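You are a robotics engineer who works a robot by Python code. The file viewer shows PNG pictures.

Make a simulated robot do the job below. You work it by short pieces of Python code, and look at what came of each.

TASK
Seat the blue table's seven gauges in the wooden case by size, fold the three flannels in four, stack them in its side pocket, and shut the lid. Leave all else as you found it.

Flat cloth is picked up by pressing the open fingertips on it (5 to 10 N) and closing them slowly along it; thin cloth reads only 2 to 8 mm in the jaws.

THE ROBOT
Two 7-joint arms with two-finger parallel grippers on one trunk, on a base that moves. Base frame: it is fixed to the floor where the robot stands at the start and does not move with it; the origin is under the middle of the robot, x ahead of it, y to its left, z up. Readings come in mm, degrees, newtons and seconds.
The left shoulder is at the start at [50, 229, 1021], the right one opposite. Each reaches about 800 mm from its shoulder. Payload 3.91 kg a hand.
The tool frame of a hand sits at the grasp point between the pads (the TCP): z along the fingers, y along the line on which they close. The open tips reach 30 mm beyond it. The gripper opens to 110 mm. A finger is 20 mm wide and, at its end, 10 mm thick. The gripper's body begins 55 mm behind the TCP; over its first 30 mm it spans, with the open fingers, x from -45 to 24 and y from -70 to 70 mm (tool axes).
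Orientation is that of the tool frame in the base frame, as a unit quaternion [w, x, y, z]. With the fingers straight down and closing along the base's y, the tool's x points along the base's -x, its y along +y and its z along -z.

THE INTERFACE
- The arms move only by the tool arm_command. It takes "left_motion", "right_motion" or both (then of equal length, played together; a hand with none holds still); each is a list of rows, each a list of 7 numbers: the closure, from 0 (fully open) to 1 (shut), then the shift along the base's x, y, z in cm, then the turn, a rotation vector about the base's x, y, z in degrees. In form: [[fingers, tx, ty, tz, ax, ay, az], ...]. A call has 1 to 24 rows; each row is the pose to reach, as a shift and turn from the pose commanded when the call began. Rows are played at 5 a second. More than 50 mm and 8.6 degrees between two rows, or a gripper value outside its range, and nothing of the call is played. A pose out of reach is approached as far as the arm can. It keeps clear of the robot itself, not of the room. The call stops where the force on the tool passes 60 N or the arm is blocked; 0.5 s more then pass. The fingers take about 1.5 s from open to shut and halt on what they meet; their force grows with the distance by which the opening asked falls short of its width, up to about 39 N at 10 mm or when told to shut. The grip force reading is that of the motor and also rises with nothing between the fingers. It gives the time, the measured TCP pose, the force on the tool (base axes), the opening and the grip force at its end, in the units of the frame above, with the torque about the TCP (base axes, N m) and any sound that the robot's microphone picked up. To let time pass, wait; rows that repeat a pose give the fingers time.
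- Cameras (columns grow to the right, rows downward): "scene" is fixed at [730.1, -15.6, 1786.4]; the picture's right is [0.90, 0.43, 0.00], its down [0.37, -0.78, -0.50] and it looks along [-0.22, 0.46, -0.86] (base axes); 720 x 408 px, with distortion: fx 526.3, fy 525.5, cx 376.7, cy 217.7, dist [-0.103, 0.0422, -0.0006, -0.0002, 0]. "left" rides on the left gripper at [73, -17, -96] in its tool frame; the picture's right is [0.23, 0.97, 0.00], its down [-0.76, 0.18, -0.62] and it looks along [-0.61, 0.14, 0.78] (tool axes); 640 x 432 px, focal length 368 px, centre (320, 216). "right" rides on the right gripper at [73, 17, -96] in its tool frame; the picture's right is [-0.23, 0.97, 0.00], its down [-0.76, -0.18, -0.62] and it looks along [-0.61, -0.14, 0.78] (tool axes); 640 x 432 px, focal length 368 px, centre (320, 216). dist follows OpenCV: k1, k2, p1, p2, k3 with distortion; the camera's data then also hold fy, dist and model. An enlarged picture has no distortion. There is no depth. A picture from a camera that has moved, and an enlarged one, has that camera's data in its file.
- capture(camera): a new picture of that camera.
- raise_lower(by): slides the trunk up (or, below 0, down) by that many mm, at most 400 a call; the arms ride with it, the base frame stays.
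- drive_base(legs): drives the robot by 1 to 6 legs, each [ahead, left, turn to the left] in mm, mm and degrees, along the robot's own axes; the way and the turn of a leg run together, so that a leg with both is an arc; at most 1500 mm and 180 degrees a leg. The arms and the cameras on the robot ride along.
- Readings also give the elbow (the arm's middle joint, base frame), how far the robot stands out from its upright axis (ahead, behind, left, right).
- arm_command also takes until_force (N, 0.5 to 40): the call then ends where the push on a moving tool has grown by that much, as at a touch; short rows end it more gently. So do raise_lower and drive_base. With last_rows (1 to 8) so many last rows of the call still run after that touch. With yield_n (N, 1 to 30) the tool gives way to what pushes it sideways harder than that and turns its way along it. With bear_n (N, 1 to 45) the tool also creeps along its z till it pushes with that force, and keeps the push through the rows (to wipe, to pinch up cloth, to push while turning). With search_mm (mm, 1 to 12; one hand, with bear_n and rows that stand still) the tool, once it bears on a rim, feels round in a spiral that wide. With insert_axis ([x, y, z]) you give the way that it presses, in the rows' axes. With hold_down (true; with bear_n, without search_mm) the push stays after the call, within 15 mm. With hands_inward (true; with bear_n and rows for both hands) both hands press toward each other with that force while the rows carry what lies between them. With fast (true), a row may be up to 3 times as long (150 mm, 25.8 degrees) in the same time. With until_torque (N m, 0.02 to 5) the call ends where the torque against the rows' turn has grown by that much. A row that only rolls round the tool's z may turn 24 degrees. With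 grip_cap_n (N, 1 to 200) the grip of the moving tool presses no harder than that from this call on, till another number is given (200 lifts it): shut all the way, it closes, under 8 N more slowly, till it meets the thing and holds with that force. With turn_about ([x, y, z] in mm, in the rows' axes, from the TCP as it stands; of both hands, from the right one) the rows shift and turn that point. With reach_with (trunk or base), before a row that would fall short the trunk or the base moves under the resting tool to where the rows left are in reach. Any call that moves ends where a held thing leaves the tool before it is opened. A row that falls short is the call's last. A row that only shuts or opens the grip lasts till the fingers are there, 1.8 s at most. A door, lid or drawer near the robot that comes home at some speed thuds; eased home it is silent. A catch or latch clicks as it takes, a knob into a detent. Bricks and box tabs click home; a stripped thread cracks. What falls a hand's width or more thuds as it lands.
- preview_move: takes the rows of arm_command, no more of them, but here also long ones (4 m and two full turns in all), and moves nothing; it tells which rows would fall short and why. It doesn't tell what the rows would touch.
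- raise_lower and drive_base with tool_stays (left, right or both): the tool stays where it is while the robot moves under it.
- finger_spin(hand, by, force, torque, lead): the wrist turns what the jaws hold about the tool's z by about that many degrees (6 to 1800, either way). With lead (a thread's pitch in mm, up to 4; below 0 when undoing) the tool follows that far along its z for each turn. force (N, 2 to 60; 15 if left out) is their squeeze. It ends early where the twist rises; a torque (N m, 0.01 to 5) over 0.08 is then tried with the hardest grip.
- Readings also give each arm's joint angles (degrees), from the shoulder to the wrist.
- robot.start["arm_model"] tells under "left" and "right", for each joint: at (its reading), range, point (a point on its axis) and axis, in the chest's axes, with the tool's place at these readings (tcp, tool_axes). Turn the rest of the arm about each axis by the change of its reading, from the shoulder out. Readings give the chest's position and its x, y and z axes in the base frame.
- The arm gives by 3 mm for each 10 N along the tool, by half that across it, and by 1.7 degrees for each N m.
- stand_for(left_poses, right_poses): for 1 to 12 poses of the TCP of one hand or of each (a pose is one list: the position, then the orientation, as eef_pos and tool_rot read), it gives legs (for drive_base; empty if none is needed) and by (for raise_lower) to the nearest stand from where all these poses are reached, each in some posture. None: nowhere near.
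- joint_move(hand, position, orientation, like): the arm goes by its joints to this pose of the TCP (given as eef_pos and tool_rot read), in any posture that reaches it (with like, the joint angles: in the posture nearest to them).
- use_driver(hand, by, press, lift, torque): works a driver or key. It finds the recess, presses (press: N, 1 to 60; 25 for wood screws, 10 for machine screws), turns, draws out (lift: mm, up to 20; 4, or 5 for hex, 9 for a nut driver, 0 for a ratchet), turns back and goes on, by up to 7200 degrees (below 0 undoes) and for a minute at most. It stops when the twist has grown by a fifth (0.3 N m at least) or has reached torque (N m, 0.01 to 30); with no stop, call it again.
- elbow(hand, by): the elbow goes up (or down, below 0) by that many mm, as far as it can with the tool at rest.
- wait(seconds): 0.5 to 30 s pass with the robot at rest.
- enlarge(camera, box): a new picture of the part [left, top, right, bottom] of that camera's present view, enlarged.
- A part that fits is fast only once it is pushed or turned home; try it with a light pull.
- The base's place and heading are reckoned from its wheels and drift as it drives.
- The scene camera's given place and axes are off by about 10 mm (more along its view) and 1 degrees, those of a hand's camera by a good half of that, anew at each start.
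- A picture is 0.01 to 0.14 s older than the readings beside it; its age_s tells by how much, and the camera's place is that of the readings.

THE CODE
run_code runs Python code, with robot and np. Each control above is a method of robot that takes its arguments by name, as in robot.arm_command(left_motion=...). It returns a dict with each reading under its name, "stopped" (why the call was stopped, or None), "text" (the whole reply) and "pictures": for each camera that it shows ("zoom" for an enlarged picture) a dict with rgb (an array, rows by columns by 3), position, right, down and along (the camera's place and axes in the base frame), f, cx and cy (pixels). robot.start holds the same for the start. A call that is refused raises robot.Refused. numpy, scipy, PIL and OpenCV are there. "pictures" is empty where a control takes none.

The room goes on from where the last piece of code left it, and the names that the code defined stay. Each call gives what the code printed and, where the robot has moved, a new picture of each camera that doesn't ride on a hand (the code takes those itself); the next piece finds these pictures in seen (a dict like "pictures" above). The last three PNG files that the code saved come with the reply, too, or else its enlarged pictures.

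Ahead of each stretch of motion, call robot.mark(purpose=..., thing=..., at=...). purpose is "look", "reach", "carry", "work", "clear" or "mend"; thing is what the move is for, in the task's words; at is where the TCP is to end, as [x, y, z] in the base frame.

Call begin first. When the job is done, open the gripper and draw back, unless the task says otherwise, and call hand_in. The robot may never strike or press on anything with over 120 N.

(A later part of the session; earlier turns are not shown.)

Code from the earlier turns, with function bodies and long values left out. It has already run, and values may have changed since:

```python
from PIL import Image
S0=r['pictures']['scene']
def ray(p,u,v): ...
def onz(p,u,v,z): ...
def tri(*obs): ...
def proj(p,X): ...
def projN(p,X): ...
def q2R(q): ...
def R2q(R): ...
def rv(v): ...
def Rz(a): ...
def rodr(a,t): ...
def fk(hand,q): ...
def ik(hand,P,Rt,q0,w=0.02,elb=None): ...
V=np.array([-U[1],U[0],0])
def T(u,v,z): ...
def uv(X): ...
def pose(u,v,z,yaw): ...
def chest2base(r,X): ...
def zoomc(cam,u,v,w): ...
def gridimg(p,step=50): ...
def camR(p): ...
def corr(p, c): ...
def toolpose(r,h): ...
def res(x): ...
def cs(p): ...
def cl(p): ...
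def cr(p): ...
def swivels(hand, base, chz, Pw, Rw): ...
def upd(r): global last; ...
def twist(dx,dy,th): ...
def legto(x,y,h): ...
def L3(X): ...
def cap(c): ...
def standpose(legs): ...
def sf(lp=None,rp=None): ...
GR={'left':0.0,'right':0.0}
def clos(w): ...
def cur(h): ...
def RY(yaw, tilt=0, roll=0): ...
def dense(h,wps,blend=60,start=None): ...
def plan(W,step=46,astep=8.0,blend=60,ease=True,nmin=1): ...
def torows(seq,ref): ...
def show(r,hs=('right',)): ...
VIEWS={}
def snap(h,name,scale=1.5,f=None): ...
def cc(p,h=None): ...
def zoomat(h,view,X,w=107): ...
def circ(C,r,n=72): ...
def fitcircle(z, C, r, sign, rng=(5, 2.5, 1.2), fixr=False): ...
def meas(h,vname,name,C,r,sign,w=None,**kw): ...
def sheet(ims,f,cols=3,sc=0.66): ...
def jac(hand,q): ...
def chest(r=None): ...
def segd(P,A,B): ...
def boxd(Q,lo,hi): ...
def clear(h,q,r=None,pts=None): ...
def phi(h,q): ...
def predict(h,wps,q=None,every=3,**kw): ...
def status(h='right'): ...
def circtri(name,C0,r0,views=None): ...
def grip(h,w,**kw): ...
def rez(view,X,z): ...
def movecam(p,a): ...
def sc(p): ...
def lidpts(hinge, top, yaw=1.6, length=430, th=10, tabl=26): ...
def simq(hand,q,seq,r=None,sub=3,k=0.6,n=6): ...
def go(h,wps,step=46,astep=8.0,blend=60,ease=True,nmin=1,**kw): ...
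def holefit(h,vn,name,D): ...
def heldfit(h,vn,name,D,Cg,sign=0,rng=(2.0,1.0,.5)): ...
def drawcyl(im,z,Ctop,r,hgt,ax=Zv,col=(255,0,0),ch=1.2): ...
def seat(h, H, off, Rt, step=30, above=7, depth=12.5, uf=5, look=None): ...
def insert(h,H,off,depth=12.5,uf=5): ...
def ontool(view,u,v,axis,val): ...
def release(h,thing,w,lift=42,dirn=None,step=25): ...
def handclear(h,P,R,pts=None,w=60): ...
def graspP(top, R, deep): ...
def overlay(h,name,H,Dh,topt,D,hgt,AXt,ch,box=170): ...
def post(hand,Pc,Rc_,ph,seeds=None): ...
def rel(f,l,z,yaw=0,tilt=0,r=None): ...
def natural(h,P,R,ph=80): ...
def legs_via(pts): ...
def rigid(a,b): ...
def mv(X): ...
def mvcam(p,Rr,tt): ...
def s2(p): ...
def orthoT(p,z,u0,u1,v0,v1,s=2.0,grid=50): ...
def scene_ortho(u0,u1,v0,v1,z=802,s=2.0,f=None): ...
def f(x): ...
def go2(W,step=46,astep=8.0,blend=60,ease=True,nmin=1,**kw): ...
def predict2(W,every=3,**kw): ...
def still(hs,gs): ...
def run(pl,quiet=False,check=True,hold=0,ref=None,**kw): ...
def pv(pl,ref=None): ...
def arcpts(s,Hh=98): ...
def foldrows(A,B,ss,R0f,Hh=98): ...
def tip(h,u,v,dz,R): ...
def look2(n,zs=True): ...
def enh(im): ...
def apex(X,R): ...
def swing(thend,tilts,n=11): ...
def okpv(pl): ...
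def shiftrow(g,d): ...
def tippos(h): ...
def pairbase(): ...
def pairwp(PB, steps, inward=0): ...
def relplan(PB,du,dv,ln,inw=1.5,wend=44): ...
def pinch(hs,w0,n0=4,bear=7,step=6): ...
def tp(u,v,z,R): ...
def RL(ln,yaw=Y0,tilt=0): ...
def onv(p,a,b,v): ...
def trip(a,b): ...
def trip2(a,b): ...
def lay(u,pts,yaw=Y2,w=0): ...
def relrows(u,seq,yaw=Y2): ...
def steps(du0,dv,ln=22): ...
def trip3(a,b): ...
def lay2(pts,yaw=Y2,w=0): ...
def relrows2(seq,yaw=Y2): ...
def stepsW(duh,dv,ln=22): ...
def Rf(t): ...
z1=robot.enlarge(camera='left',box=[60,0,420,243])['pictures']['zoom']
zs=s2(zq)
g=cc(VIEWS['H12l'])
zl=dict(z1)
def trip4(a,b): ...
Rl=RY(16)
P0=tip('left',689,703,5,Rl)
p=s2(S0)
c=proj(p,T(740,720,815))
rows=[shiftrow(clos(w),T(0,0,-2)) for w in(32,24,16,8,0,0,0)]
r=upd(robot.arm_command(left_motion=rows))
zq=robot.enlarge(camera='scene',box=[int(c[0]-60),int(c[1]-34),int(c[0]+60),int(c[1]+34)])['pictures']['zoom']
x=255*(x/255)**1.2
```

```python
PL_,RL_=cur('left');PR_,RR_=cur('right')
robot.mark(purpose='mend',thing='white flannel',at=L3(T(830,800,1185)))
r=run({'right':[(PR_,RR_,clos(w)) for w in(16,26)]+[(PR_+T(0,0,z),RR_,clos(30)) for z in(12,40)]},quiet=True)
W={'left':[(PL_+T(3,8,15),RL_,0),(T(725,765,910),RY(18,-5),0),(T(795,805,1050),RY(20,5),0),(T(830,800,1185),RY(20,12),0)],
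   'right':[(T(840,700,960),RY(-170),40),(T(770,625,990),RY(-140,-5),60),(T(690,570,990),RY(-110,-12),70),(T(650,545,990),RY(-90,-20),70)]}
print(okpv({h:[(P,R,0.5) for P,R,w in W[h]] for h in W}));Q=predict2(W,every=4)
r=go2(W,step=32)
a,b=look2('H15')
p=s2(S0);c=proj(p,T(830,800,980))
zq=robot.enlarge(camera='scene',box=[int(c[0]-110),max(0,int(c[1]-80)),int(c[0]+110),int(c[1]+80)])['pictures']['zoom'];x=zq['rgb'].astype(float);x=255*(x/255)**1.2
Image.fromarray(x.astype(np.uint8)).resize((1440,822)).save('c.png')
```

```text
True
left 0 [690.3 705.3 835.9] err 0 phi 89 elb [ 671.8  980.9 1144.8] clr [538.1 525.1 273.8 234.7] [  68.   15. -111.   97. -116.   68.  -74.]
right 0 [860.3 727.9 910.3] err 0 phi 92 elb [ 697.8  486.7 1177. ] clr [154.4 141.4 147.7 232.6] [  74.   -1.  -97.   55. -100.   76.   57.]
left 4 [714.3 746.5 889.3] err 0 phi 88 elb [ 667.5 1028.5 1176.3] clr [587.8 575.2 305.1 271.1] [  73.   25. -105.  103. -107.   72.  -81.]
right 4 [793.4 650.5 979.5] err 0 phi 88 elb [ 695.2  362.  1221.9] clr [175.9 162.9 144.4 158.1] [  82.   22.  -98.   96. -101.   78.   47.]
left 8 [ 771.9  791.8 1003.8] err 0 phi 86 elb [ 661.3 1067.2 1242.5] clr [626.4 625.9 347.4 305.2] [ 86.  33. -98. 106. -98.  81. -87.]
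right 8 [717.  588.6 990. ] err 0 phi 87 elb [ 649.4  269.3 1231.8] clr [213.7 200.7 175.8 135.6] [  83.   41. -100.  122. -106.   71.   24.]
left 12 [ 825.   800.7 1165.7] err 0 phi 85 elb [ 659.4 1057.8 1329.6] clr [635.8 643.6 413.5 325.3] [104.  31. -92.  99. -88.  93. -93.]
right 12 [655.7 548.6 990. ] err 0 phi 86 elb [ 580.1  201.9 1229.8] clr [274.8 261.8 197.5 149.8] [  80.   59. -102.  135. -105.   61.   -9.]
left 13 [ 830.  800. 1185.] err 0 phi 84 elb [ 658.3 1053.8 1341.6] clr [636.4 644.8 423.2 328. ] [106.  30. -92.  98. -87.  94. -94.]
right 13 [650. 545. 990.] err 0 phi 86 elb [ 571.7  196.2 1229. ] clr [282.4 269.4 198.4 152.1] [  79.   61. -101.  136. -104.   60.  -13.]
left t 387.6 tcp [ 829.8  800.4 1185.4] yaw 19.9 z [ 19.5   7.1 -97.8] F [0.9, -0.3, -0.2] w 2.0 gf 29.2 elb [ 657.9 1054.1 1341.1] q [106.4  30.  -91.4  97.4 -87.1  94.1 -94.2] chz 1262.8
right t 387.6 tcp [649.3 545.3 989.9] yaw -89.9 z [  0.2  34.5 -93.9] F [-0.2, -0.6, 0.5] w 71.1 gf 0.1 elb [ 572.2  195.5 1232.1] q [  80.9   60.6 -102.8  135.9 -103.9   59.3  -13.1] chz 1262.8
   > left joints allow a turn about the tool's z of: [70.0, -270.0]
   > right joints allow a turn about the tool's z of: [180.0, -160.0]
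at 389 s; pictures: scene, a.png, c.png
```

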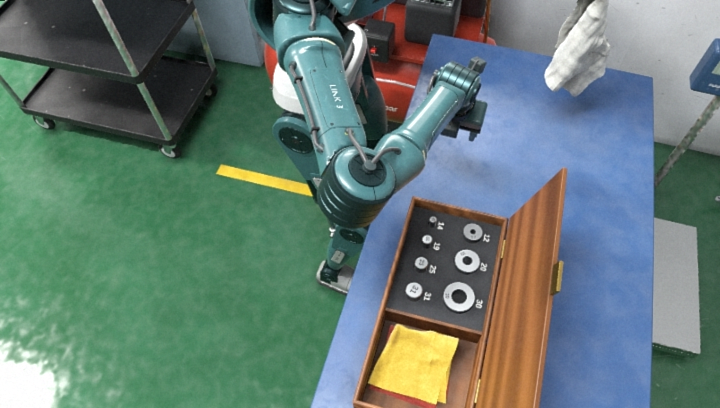

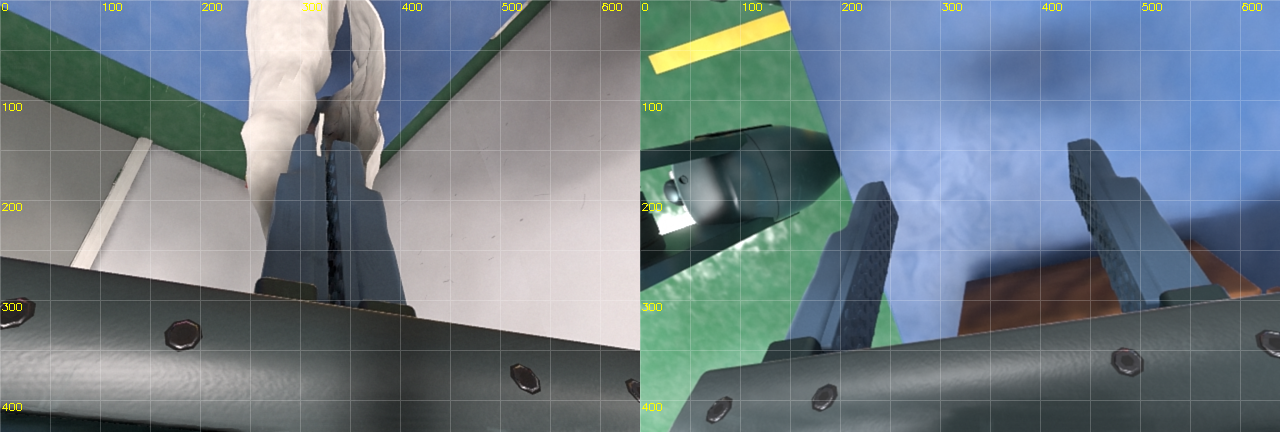

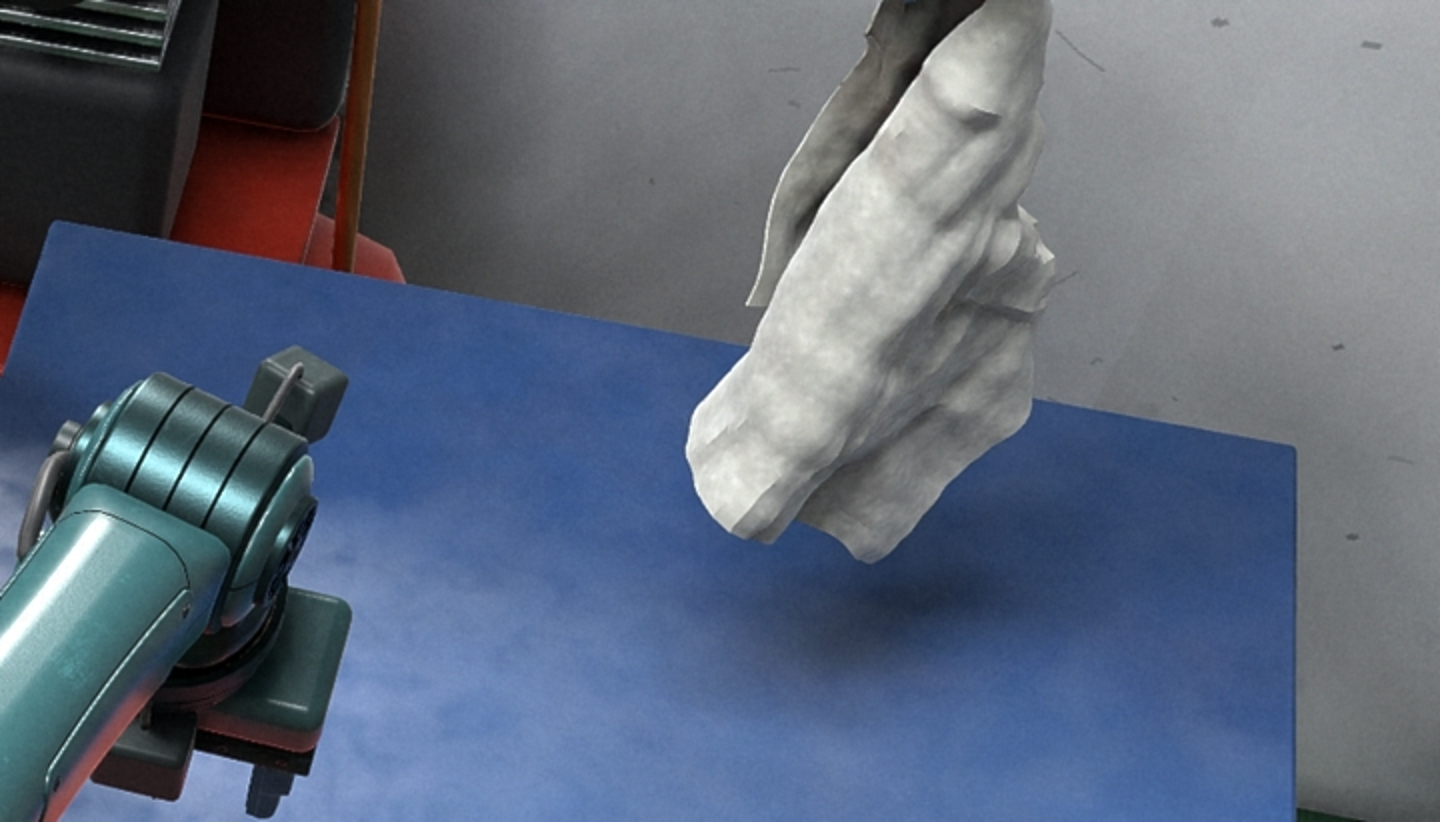

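```python
zs=s2(zq)
for nm,px in dict(B=(748,303),low1=(865,560),low2=(760,540),r=(1030,425),cr=(1050,260)).items():
    print(nm,[onv(zs,px[0]/2,px[1]/2,v) for v in (740,770,800,830,860)])
z2=robot.enlarge(camera='scene',box=[520,0,640,110])['pictures']['zoom'];x=z2['rgb'].astype(float);x=255*(x/255)**1.2
Image.fromarray(x.astype(np.uint8)).resize((1440,822)).save('c.png')
z3=robot.enlarge(camera='left',box=[180,0,460,220])['pictures']['zoom'];x=z3['rgb'].astype(float);x=255*(x/255)**1.5
Image.fromarray(x.astype(np.uint8)).resize((1280,864)).save('b.png')
```

```text
B [array([ 826.8,  740. , 1066.2]), array([ 830.6,  770. , 1041.6]), array([ 834.3,  800. , 1016.9]), array([838.1, 830. , 992.3]), array([841.8, 860. , 967.7])]
low1 [array([904. , 740. , 956.6]), array([910.4, 770. , 928.3]), array([916.7, 800. , 900. ]), array([923.1, 830. , 871.7]), array([929.4, 860. , 843.4])]
low2 [array([863.4, 740. , 956. ]), array([868.4, 770. , 927.7]), array([873.4, 800. , 899.4]), array([878.4, 830. , 871.1]), array([883.3, 860. , 842.8])]
r [array([ 937.9,  740. , 1036.2]), array([ 945.4,  770. , 1010.5]), array([952.9, 800. , 984.9]), array([960.4, 830. , 959.3]), array([967.9, 860. , 933.7])]
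cr [array([ 918.5,  740. , 1107.3]), array([ 925.4,  770. , 1084.1]), array([ 932.2,  800. , 1060.9]), array([ 939. ,  830. , 1037.6]), array([ 945.8,  860. , 1014.4])]
at 390 s; pictures: c.png, b.png
```

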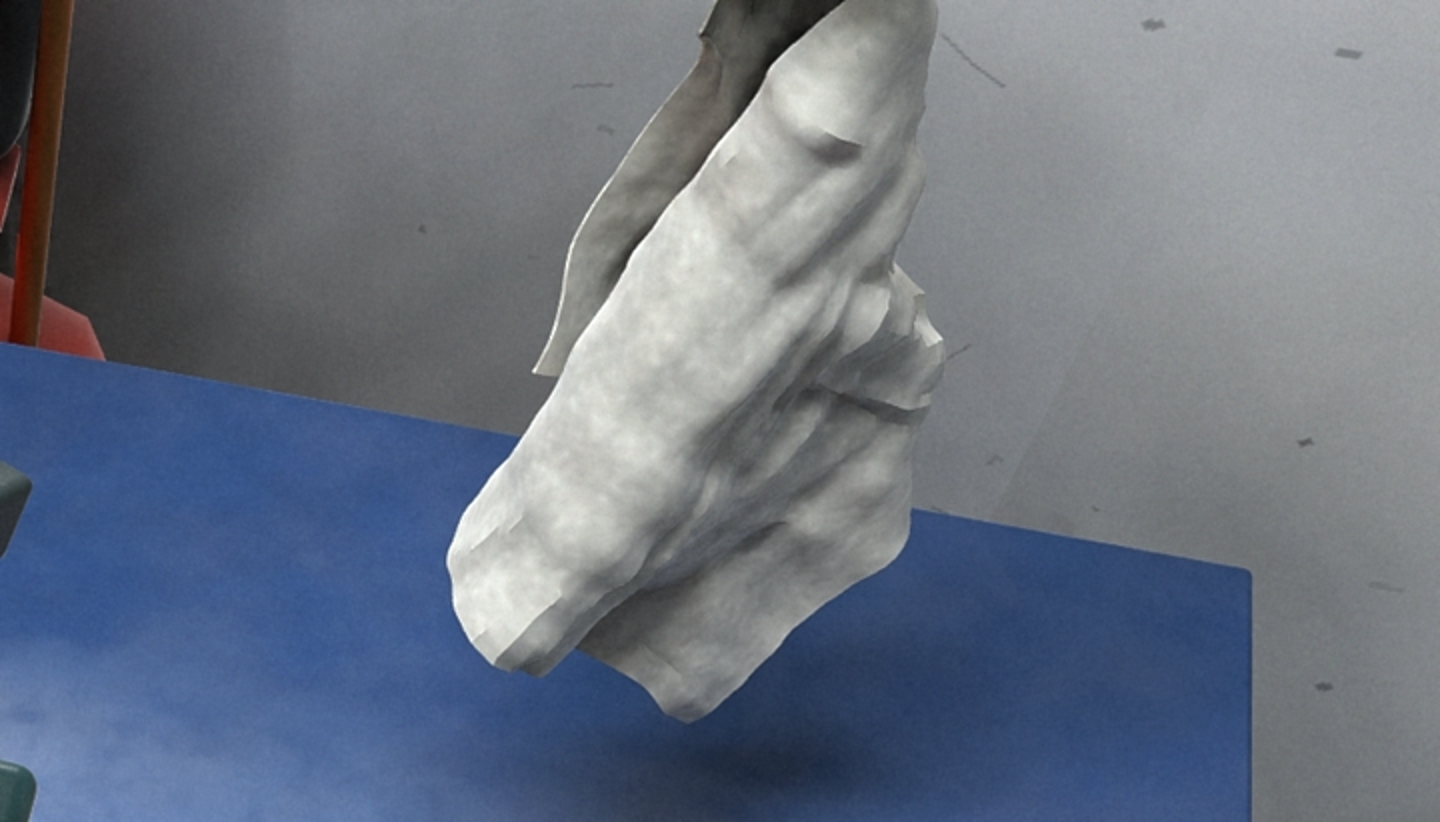

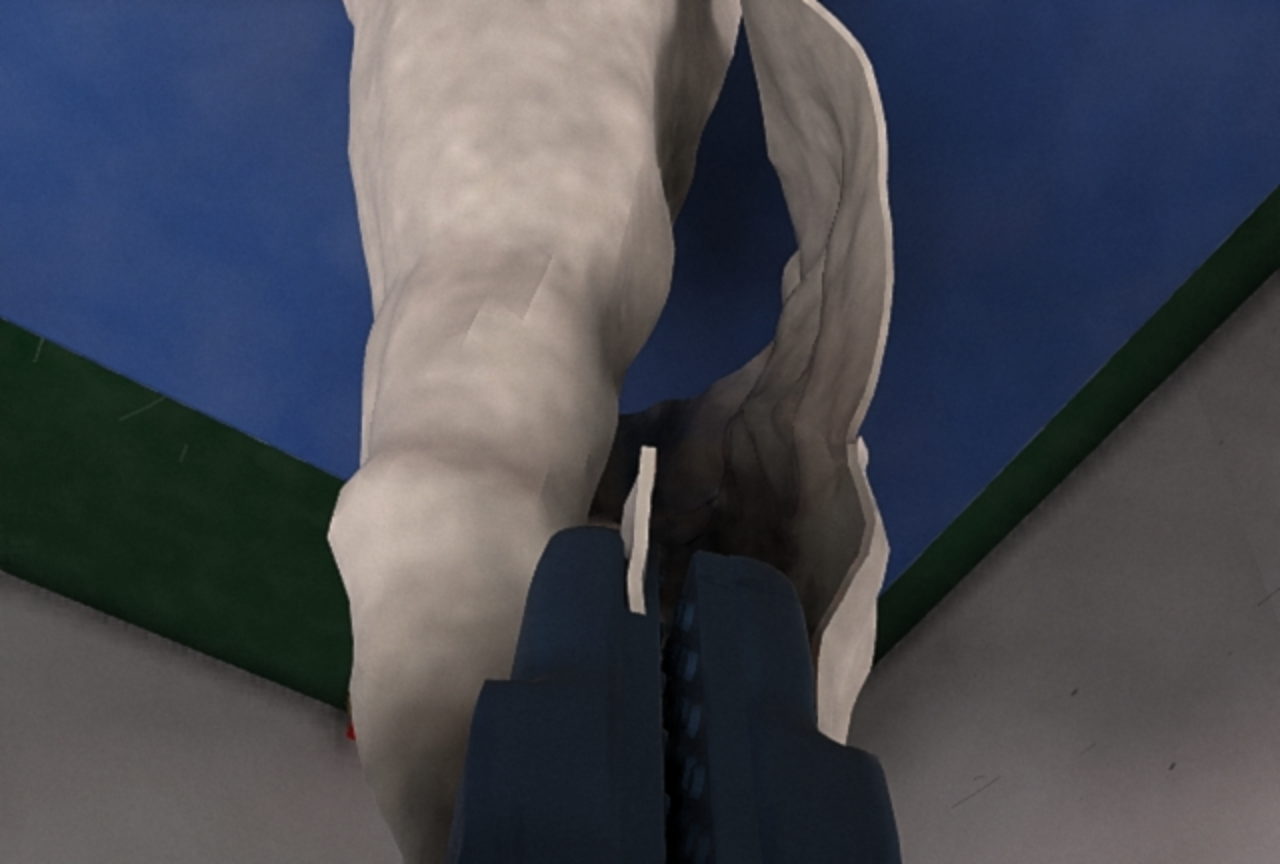

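```python
wps=[(T(790,780,1135),RY(105,0),0)]
qs=predict('left',wps,every=4)
robot.mark(purpose='mend',thing='white flannel',at=L3(wps[-1][0]))
r=go('left',wps,step=25,astep=6.5)
a=snap('left','H16l',1.5,'a.png')
p=s2(S0);c=proj(p,T(790,780,960))
zq=robot.enlarge(camera='scene',box=[int(c[0]-80),max(0,int(c[1]-75)),int(c[0]+80),int(c[1]+75)])['pictures']['zoom'];x=zq['rgb'].astype(float);x=255*(x/255)**1.2
Image.fromarray(x.astype(np.uint8)).resize((1440,822)).save('c.png');zs=s2(zq)
```

```text
0 [ 827.8  799.4 1182.9] err 0 phi 83 elb [ 657.9 1052.6 1343.2] clr [636.2 644.4 421.  327.7] [107.  30. -93.  97. -86.  94. -90.]
4 [ 813.4  792.  1164.6] err 0 phi 79 elb [ 659.8 1046.  1348.2] clr [634.1 640.  404.5 304.1] [108.  28. -97.  97. -81.  92. -58.]
8 [ 798.9  784.5 1146.2] err 0 phi 77 elb [ 659.8 1046.1 1348. ] clr [634.1 640.  394.4 287. ] [ 108.   28. -100.   99.  -77.   88.  -26.]
11 [ 790.  780. 1135.] err 0 phi 77 elb [ 658.7 1049.7 1345.6] clr [635.3 642.6 391.2 288.7] [ 108.   29. -101.  100.  -75.   85.   -7.]
left t 393.6 tcp [ 790.1  780.1 1134.9] yaw -255.1 z [  -0.3    0.3 -100. ] F [0.9, -0.4, -0.5] w 1.9 gf 28.6 elb [ 662.6 1051.5 1325.1] q [103.2  29.5 -95.4  99.9 -78.4  89.4  -6.4] chz 1263.2
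   > left joints allow a turn about the tool's z of: [160.0, -180.0]
at 394 s; pictures: scene, a.png, c.png
```

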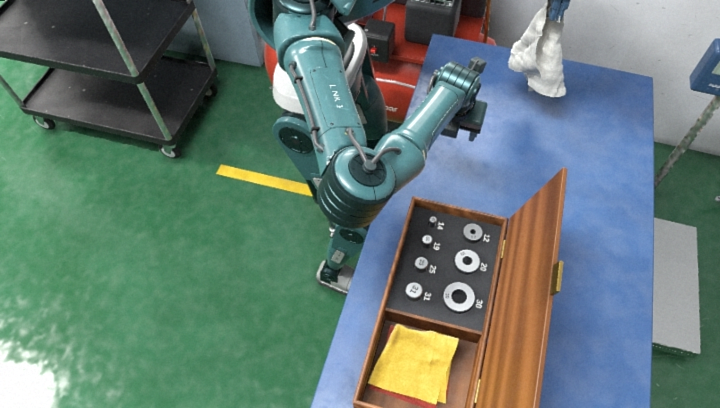

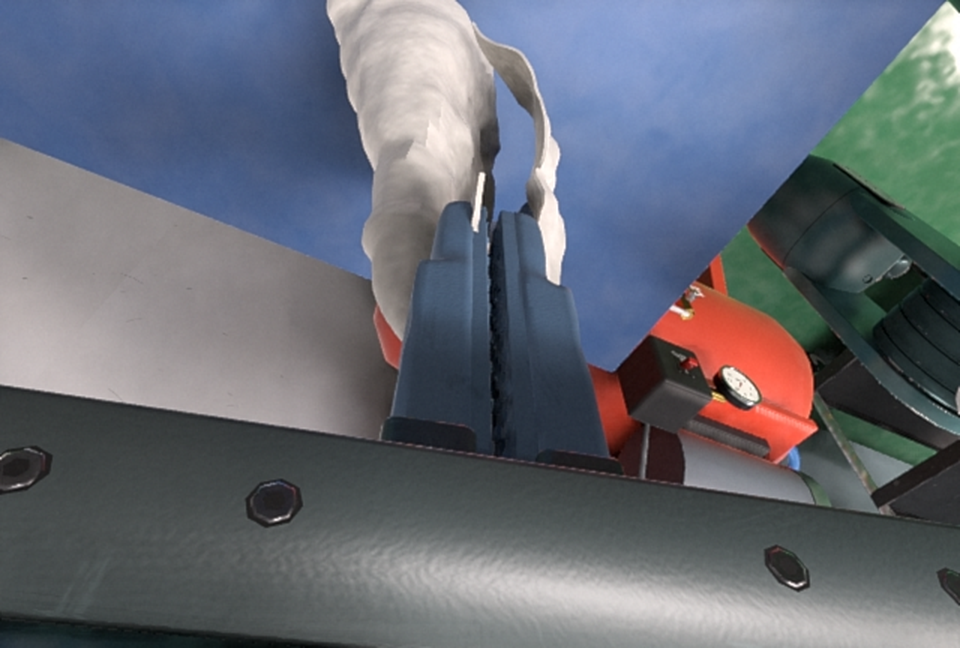

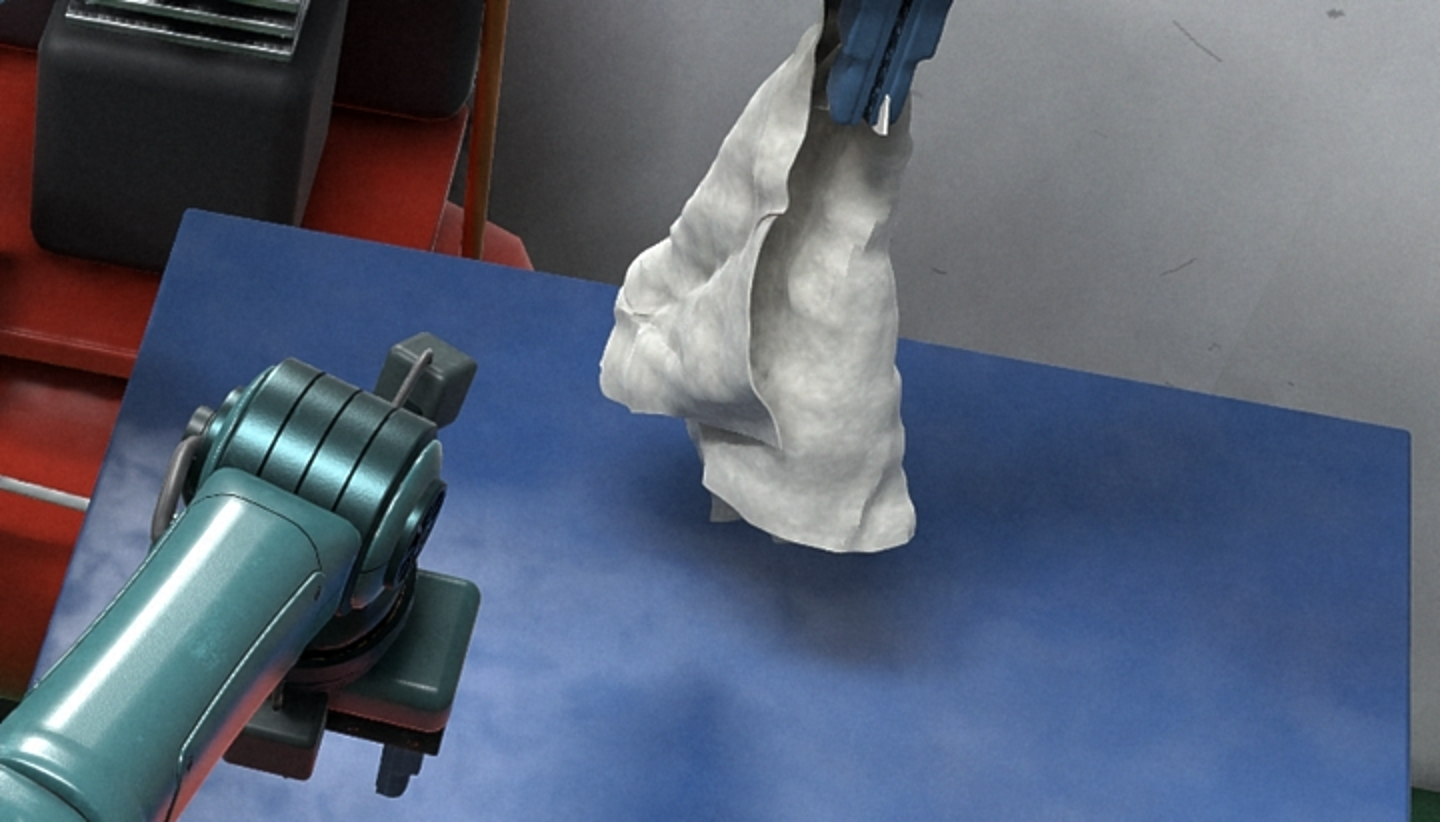

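```python
g=cc(VIEWS['H16l'])
z3=robot.enlarge(camera='left',box=[240,0,420,160])['pictures']['zoom'];x=z3['rgb'].astype(float);x=255*(x/255)**1.5
Image.fromarray(x.astype(np.uint8)).resize((1280,864)).save('b.png')
OFF=T(15,3,0)
def trip5(a,b):
    o1,d1=ray(zs,a[0]/2,a[1]/2);o1=o1-OFF;o2,d2=ray(g,b[0]/1.5,b[1]/1.5)
    A_=np.zeros((3,3));b_=np.zeros(3)
    for o,d in((o1,d1),(o2,d2)): M=np.eye(3)-np.outer(d,d);A_+=M;b_+=M@o
    X=np.linalg.solve(A_,b_);return uv(X),round(float(np.linalg.norm(np.cross(X-o1,d1))),1)
print('A tip',trip5((882,135),(484,173)))
print('B',trip5((780,447),(473,24)))
print('kink',trip5((770,214),(540,178)),trip5((770,214),(535,192)))
print('bulge',trip5((750,350),(520,52)),trip5((750,300),(540,95)))
z2=robot.enlarge(camera='scene',box=[500,20,580,100])['pictures']['zoom'];x=z2['rgb'].astype(float);x=255*(x/255)**1.5
Image.fromarray(x.astype(np.uint8)).resize((1440,822)).save('c.png')
```

```text
A tip (array([ 800.1,  762.5, 1112.2]), 0.5)
B (array([804.2, 765.2, 958.4]), 1.0)
kink (array([ 772.2,  776.9, 1058.6]), 0.8) (array([ 771.4,  782.3, 1055.2]), 0.6)
bulge (array([ 784.1,  757.8, 1008.3]), 5.4) (array([ 776.4,  762.5, 1028.3]), 3.4)
at 396 s; pictures: b.png, c.png
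```

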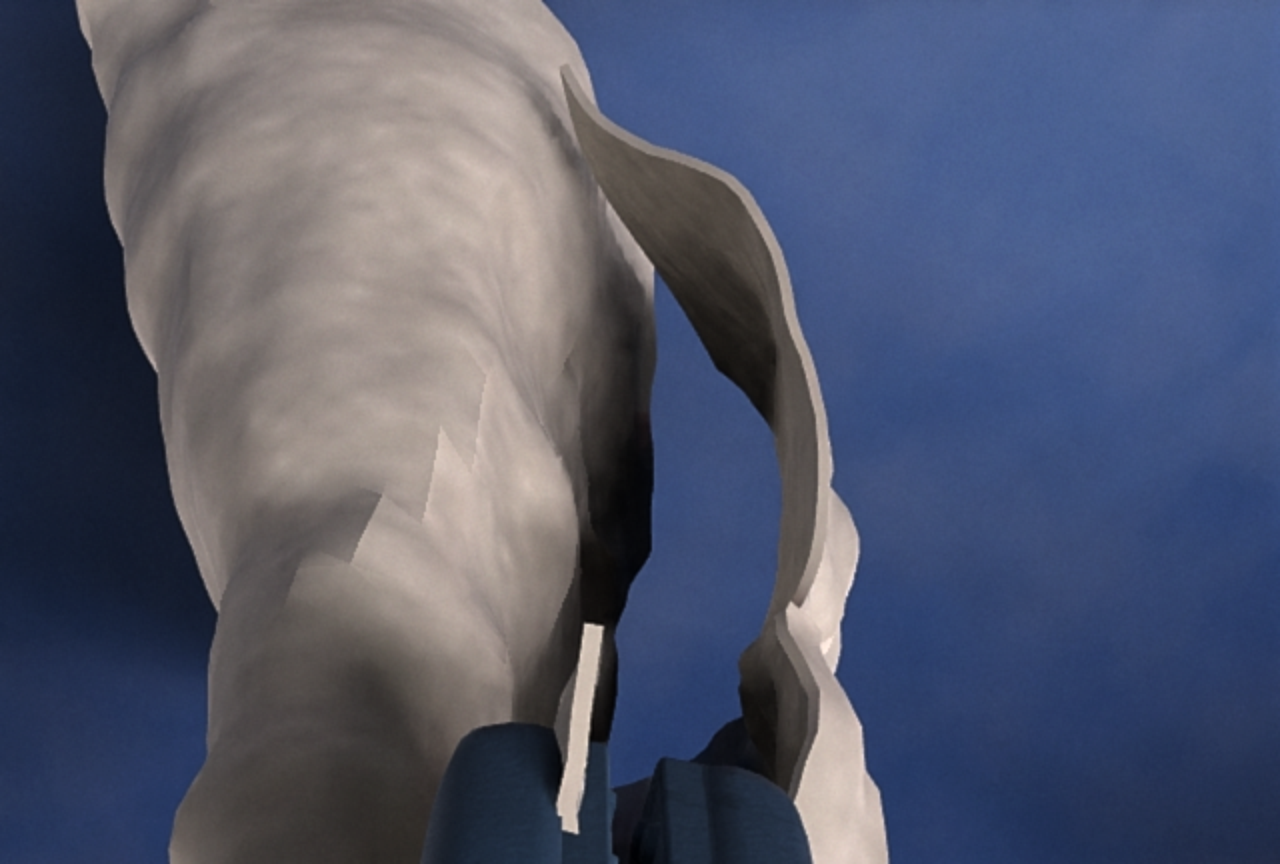

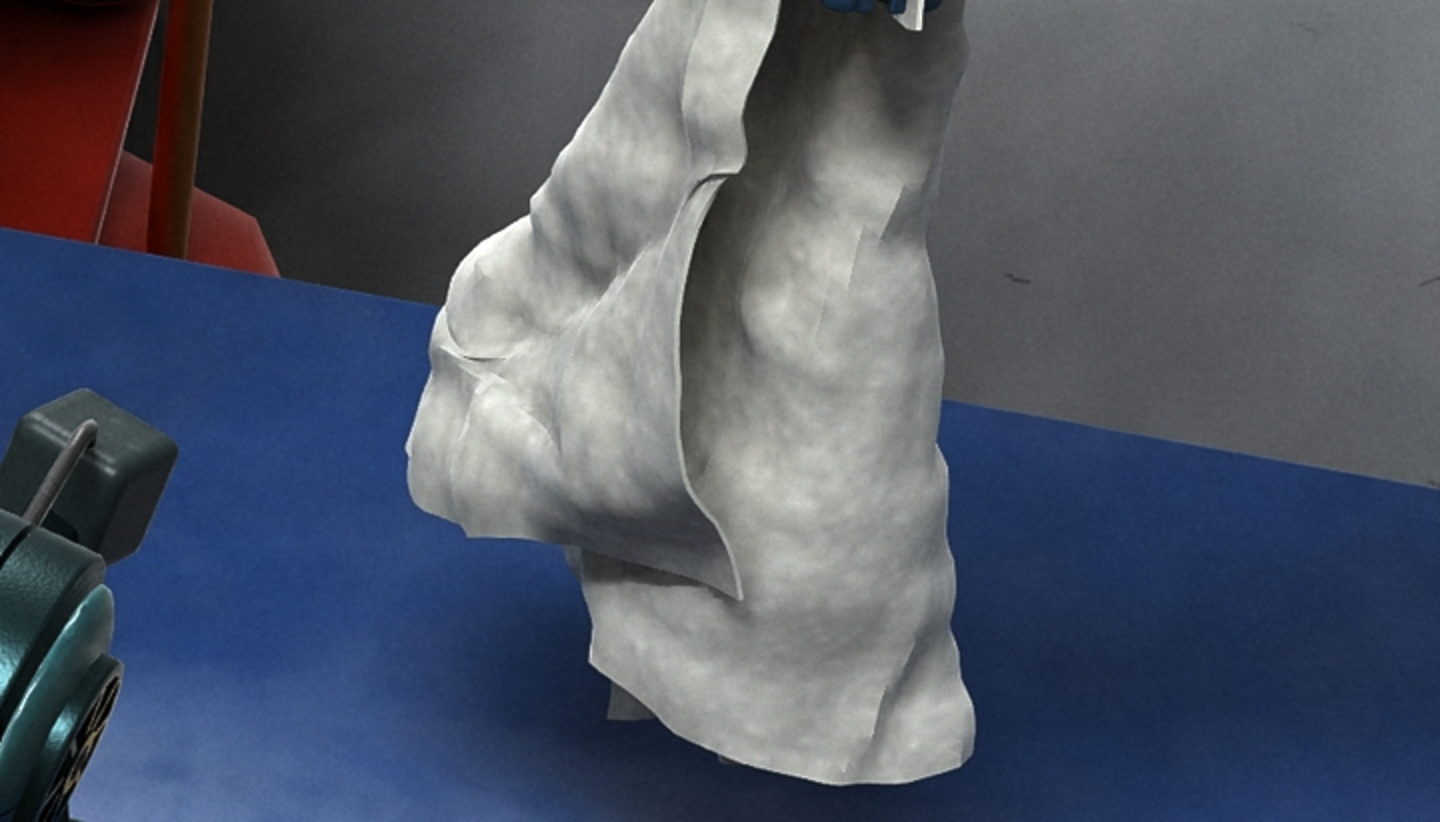

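```python
wps=[(T(790,800,1160),RY(95,-75),0)]
print(okpv({'left':[(P,R,1.0) for P,R,w in wps]}))
qs=predict('left',wps,every=3)
robot.mark(purpose='mend',thing='white flannel',at=L3(wps[-1][0]))
r=go('left',wps,step=25,astep=7)
a=snap('left','H17l',1.5,'a.png')
p=s2(S0);c=proj(p,T(790,780,960))
zq=robot.enlarge(camera='scene',box=[int(c[0]-80),max(0,int(c[1]-75)),int(c[0]+80),int(c[1]+75)])['pictures']['zoom'];x=zq['rgb'].astype(float);x=255*(x/255)**1.2
Image.fromarray(x.astype(np.uint8)).resize((1440,822)).save('c.png');zs=s2(zq)
```

```text
True
0 [ 790.1  781.2 1136.3] err 0 phi 83 elb [ 657.  1064.7 1321.3] clr [637.7 647.6 403.5 298.9] [103.  32. -94. 101. -78.  86.  -8.]
3 [ 790.1  787.2 1143.8] err 0 phi 91 elb [ 618.1 1124.4 1286.5] clr [650.4 702.9 464.2 340.6] [ 96.  46. -88. 108. -75.  70. -18.]
6 [ 790.   793.1 1151.3] err 0 phi 96 elb [ 576.6 1161.6 1245.6] clr [650.4 741.3 507.4 341.4] [ 84.  56. -80. 110. -64.  54. -36.]
9 [ 790.   799.1 1158.9] err 0 phi 100 elb [ 546.1 1174.7 1200.9] clr [650.4 756.9 530.7 347.2] [ 66.  60. -68. 109. -42.  46. -64.]
10 [ 790.  800. 1160.] err 0 phi 100 elb [ 542.9 1174.5 1193.1] clr [650.4 756.9 532.4 348.5] [ 63.  60. -66. 108. -38.  45. -69.]
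left t 398.5 tcp [ 790.   799.5 1160.2] yaw -264.7 z [  9.1 -96.1 -25.9] F [0.6, -0.2, -0.1] w 1.9 gf 28.4 elb [ 541.6 1174.5 1192.9] q [ 62.4  60.4 -65.7 108.2 -38.5  44.8 -68.6] chz 1263.8
   > left joints allow a turn about the tool's z of: [120.0, -290.0]
at 399 s; pictures: scene, a.png, c.png
```

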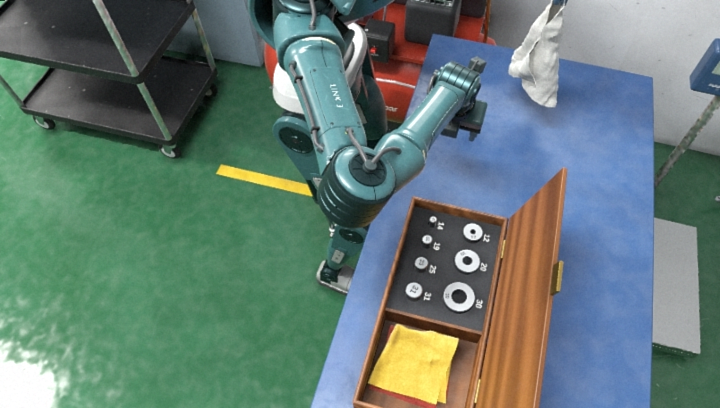

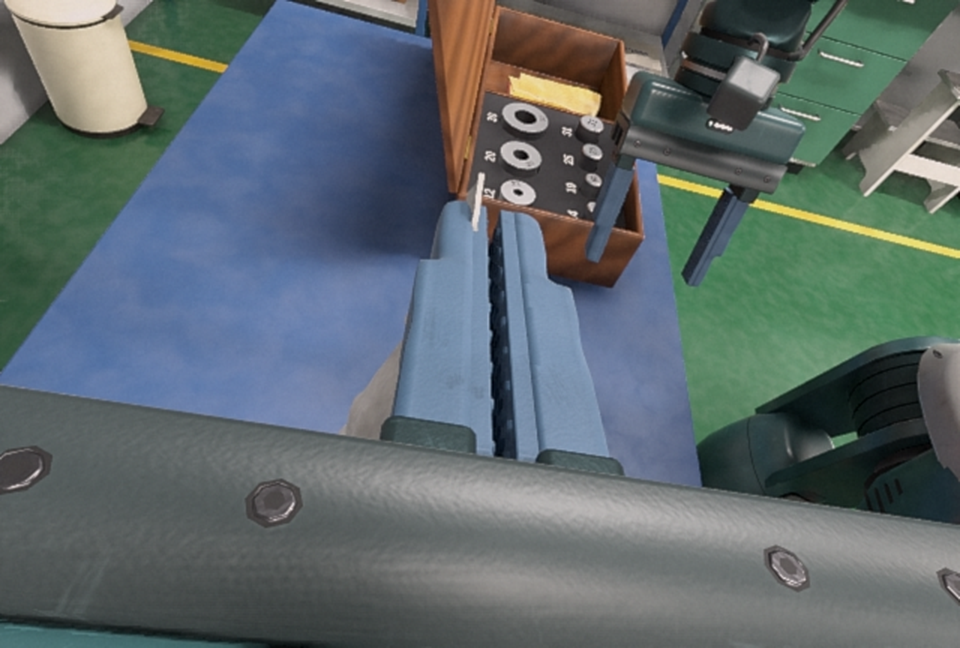

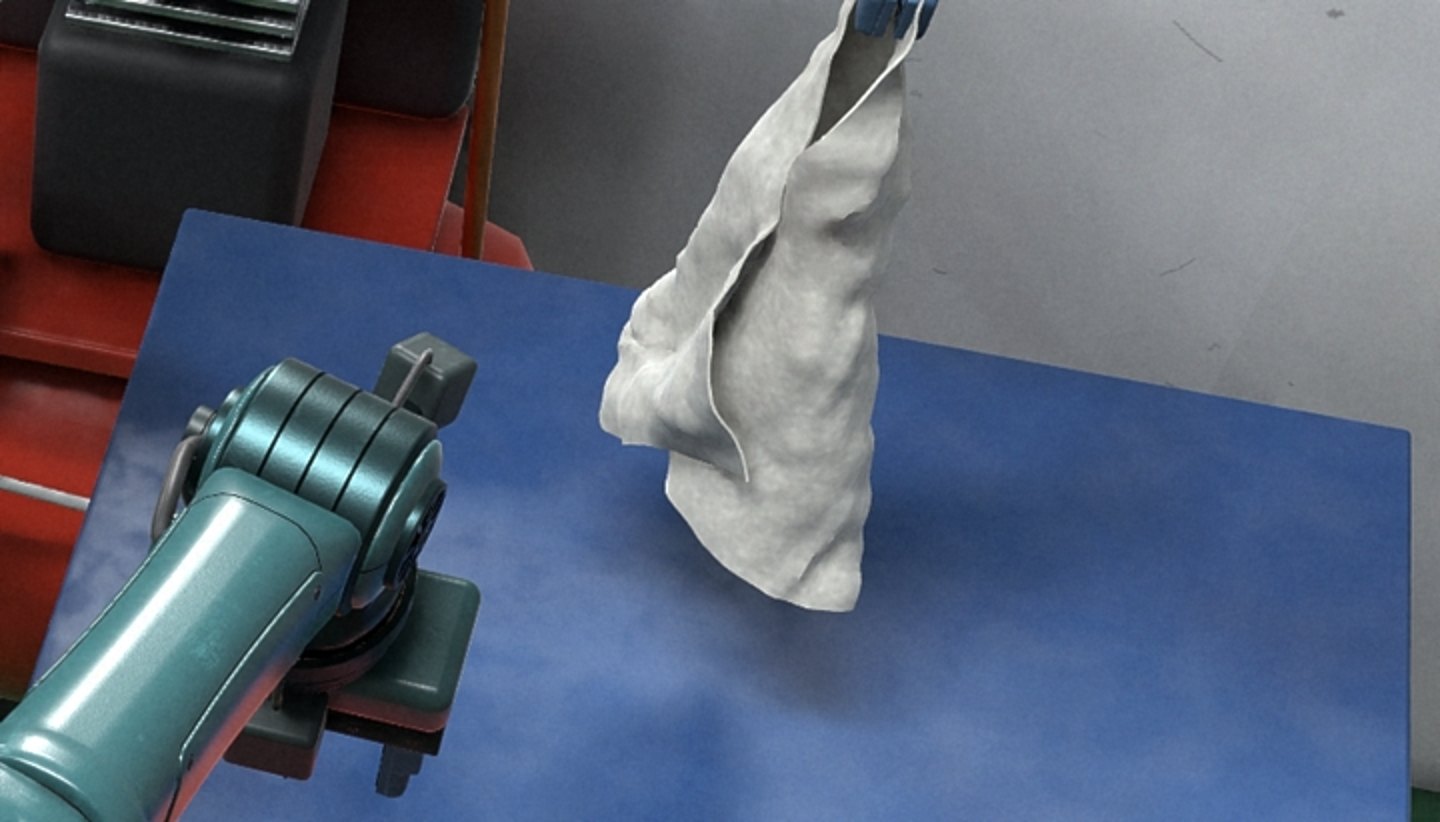

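```python
def onv2(p,a,b,v):
    o_,d=ray(p,a,b);o_=o_-OFF;return uv(o_+d*(v-o_@V)/(d@V))
for nm,px in dict(B=(748,480),e1=(712,380),e2=(716,315),bot=(850,608)).items(): print(nm,[onv2(zs,px[0]/2,px[1]/2,v) for v in (740,760,780,800)])
Rg=RY(-68,-62);print(uv(Rg@[0,0,100]),uv(Rg@[100,0,0]))
Pg=T(795,765,945)-Rg@[0,0,105]
wps=[(T(740,600,1010),RY(-78,-42),50),(Pg,Rg,40)]
print(uv(Pg),okpv({'right':[(P,R,0.5) for P,R,w in wps]}))
qs=predict('right',wps,every=2)
```

```text
B [array([792.9, 740. , 961.6]), array([794.9, 760. , 942.9]), array([797. , 780. , 924.2]), array([799.1, 800. , 905.5])]
e1 [array([ 767.1,  740. , 1008.1]), array([768.6, 760. , 990.4]), array([770. , 780. , 972.7]), array([771.5, 800. , 955.1])]
e2 [array([ 761. ,  740. , 1039.1]), array([ 762.4,  760. , 1022.1]), array([ 763.7,  780. , 1005.2]), array([765.1, 800. , 988.2])]
bot [array([849.9, 740. , 904. ]), array([853.2, 760. , 884. ]), array([856.6, 780. , 864.1]), array([859.9, 800. , 844.1])]
[-33.1  81.9 -46.9] [-17.6  43.5  88.3]
[829.7 679.  994.3] True
0 [665.4 554.7 993.3] err 0 phi 86 elb [ 576.   198.9 1230. ] clr [278.7 265.7 180.6 142. ] [  80.   60. -101.  132.  -99.   56.  -20.]
2 [ 722.3  590.4 1004.4] err 0 phi 88 elb [ 598.4  218.8 1213.3] clr [251.5 238.5 110.4 100.3] [ 76.  54. -94. 116. -77.  51. -47.]
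4 [ 783.8  638.6 1002.3] err 0 phi 95 elb [ 635.4  271.2 1172. ] clr [203.9 190.9  41.9  36.4] [ 68.  41. -85.  92. -58.  57. -73.]
6 [829.7 679.  994.3] err 0 phi 102 elb [ 662.5  338.8 1140.9] clr [167.4 154.4  16.8  46.3] [ 64.  26. -79.  68. -48.  68. -89.]
at 401 s; pictures: scene
```

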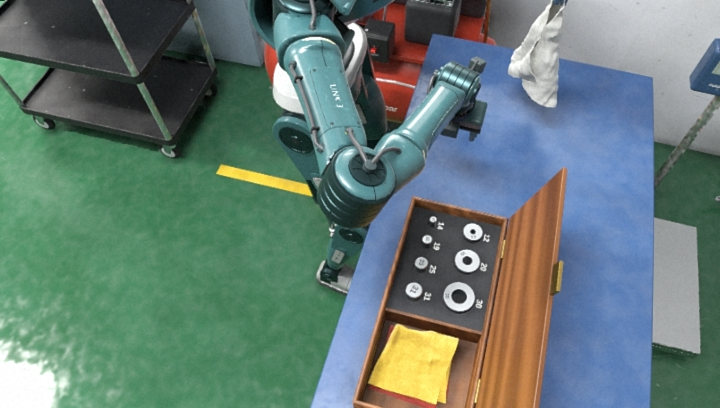

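```python
PL0,RL0=cur('left');zsB=zs
Rg=RY(-90,-62);Pg=T(716,803,945)-Rg@[0,0,110]
W={'left':[(T(730,840,1160),RY(70,-75),0)],'right':[(T(685,610,1000),RY(-90,-42),50),(Pg,Rg,40)]}
print(uv(Pg),okpv({h:[(P,R,0.5) for P,R,w in W[h]] for h in W}));Q=predict2(W,every=3)
robot.mark(purpose='mend',thing='white flannel',at=L3(Pg))
r=go2(W,step=28,astep=6)
b=snap('right','H18r',1.5,'a.png')
p=s2(S0);c=proj(p,T(730,800,960))
zq=robot.enlarge(camera='scene',box=[int(c[0]-80),max(0,int(c[1]-75)),int(c[0]+80),int(c[1]+75)])['pictures']['zoom'];x=zq['rgb'].astype(float);x=255*(x/255)**1.2
Image.fromarray(x.astype(np.uint8)).resize((1080,616)).save('c.png')
```

```text
Traceback (most recent call last):
  File "code149", line 4, in <module>
    print(uv(Pg),okpv({h:[(P,R,0.5) for P,R,w in W[h]] for h in W}));Q=predict2(W,every=3)
                 ~~~~^^^^^^^^^^^^^^^^^^^^^^^^^^^^^^^^^^^^^^^^^^^^^^
  File "code84", line 9, in okpv
    def okpv(pl): return 'every row is in reach' in robot.preview_move(**{h+'_motion':torows(pl[h],cur(h)) for h in pl})['text']
                                                    ~~~~~~~~~~~~~~~~~~^^^^^^^^^^^^^^^^^^^^^^^^^^^^^^^^^^^^^^^^^^^^^^^^^^
Refused: give rows for one hand, or as many for the one as for the other
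at 401 s; pictures: none, as the robot has not moved
```

```python
W={'left':[(T(755,825,1160),RY(80,-75),0),(T(730,840,1160),RY(70,-75),0)],'right':[(T(685,610,1000),RY(-90,-42),50),(Pg,Rg,40)]}
print(uv(Pg),okpv({h:[(P,R,0.5) for P,R,w in W[h]] for h in W}));Q=predict2(W,every=3)
robot.mark(purpose='mend',thing='white flannel',at=L3(Pg))
r=go2(W,step=28,astep=6)
b=snap('right','H18r',1.5,'a.png')
p=s2(S0);c=proj(p,T(730,800,960))
zq=robot.enlarge(camera='scene',box=[int(c[0]-80),max(0,int(c[1]-75)),int(c[0]+80),int(c[1]+75)])['pictures']['zoom'];x=zq['rgb'].astype(float);x=255*(x/255)**1.2
Image.fromarray(x.astype(np.uint8)).resize((1080,616)).save('c.png')
```

```text
[716.  705.9 996.6] True
left 0 [ 783.9  804.  1160.2] err 0 phi 101 elb [ 541.  1175.1 1192.2] clr [650.3 758.  536.5 351.1] [ 62.  61. -65. 107. -37.  48. -70.]
right 0 [655.9 556.6 991.6] err 0 phi 86 elb [ 573.2  197.2 1227.9] clr [280.6 267.6 192.3 151.1] [  79.   60. -101.  134. -103.   56.  -15.]
left 3 [ 752.   826.5 1160. ] err 0 phi 101 elb [ 540.2 1175.1 1190.9] clr [650.3 758.2 553.  367.8] [ 61.  61. -63. 103. -32.  66. -78.]
right 3 [689.2 625.8 998.7] err 0 phi 89 elb [ 589.4  215.5 1197.2] clr [254.7 241.7 154.1 140.6] [ 71.  55. -96. 125. -93.  37. -27.]
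left 6 [ 730.  840. 1160.] err 0 phi 101 elb [ 540.5 1175.1 1191.3] clr [650.3 758.1 558.4 381.9] [ 61.  61. -63. 102. -30.  75. -81.]
right 6 [716.  705.9 996.6] err 0 phi 98 elb [ 613.5  261.4 1143.1] clr [216.2 203.2 135.4 133.2] [ 60.  43. -89. 113. -80.  25. -44.]
left t 403.7 tcp [ 729.6  840.9 1159.8] yaw 69.8 z [-33.3 -90.7 -25.8] F [1.1, -0.3, -0.2] w 1.9 gf 29.2 elb [ 540.8 1174.7 1189. ] q [ 61.   60.3 -62.4 101.6 -30.   75.8 -81.2] chz 1263.3
right t 403.7 tcp [716.6 706.  996.4] yaw -89.8 z [ -0.4  88.1 -47.3] F [-0.8, 0.0, 0.3] w 41.1 gf 0.0 elb [ 617.9  261.5 1149. ] q [ 62.   42.6 -91.3 112.5 -78.3  23.7 -44.4] chz 1263.3
   > left joints allow a turn about the tool's z of: [120.0, -290.0]
   > right joints allow a turn about the tool's z of: [350.0, -130.0]
at 405 s; pictures: scene, a.png, c.png
```

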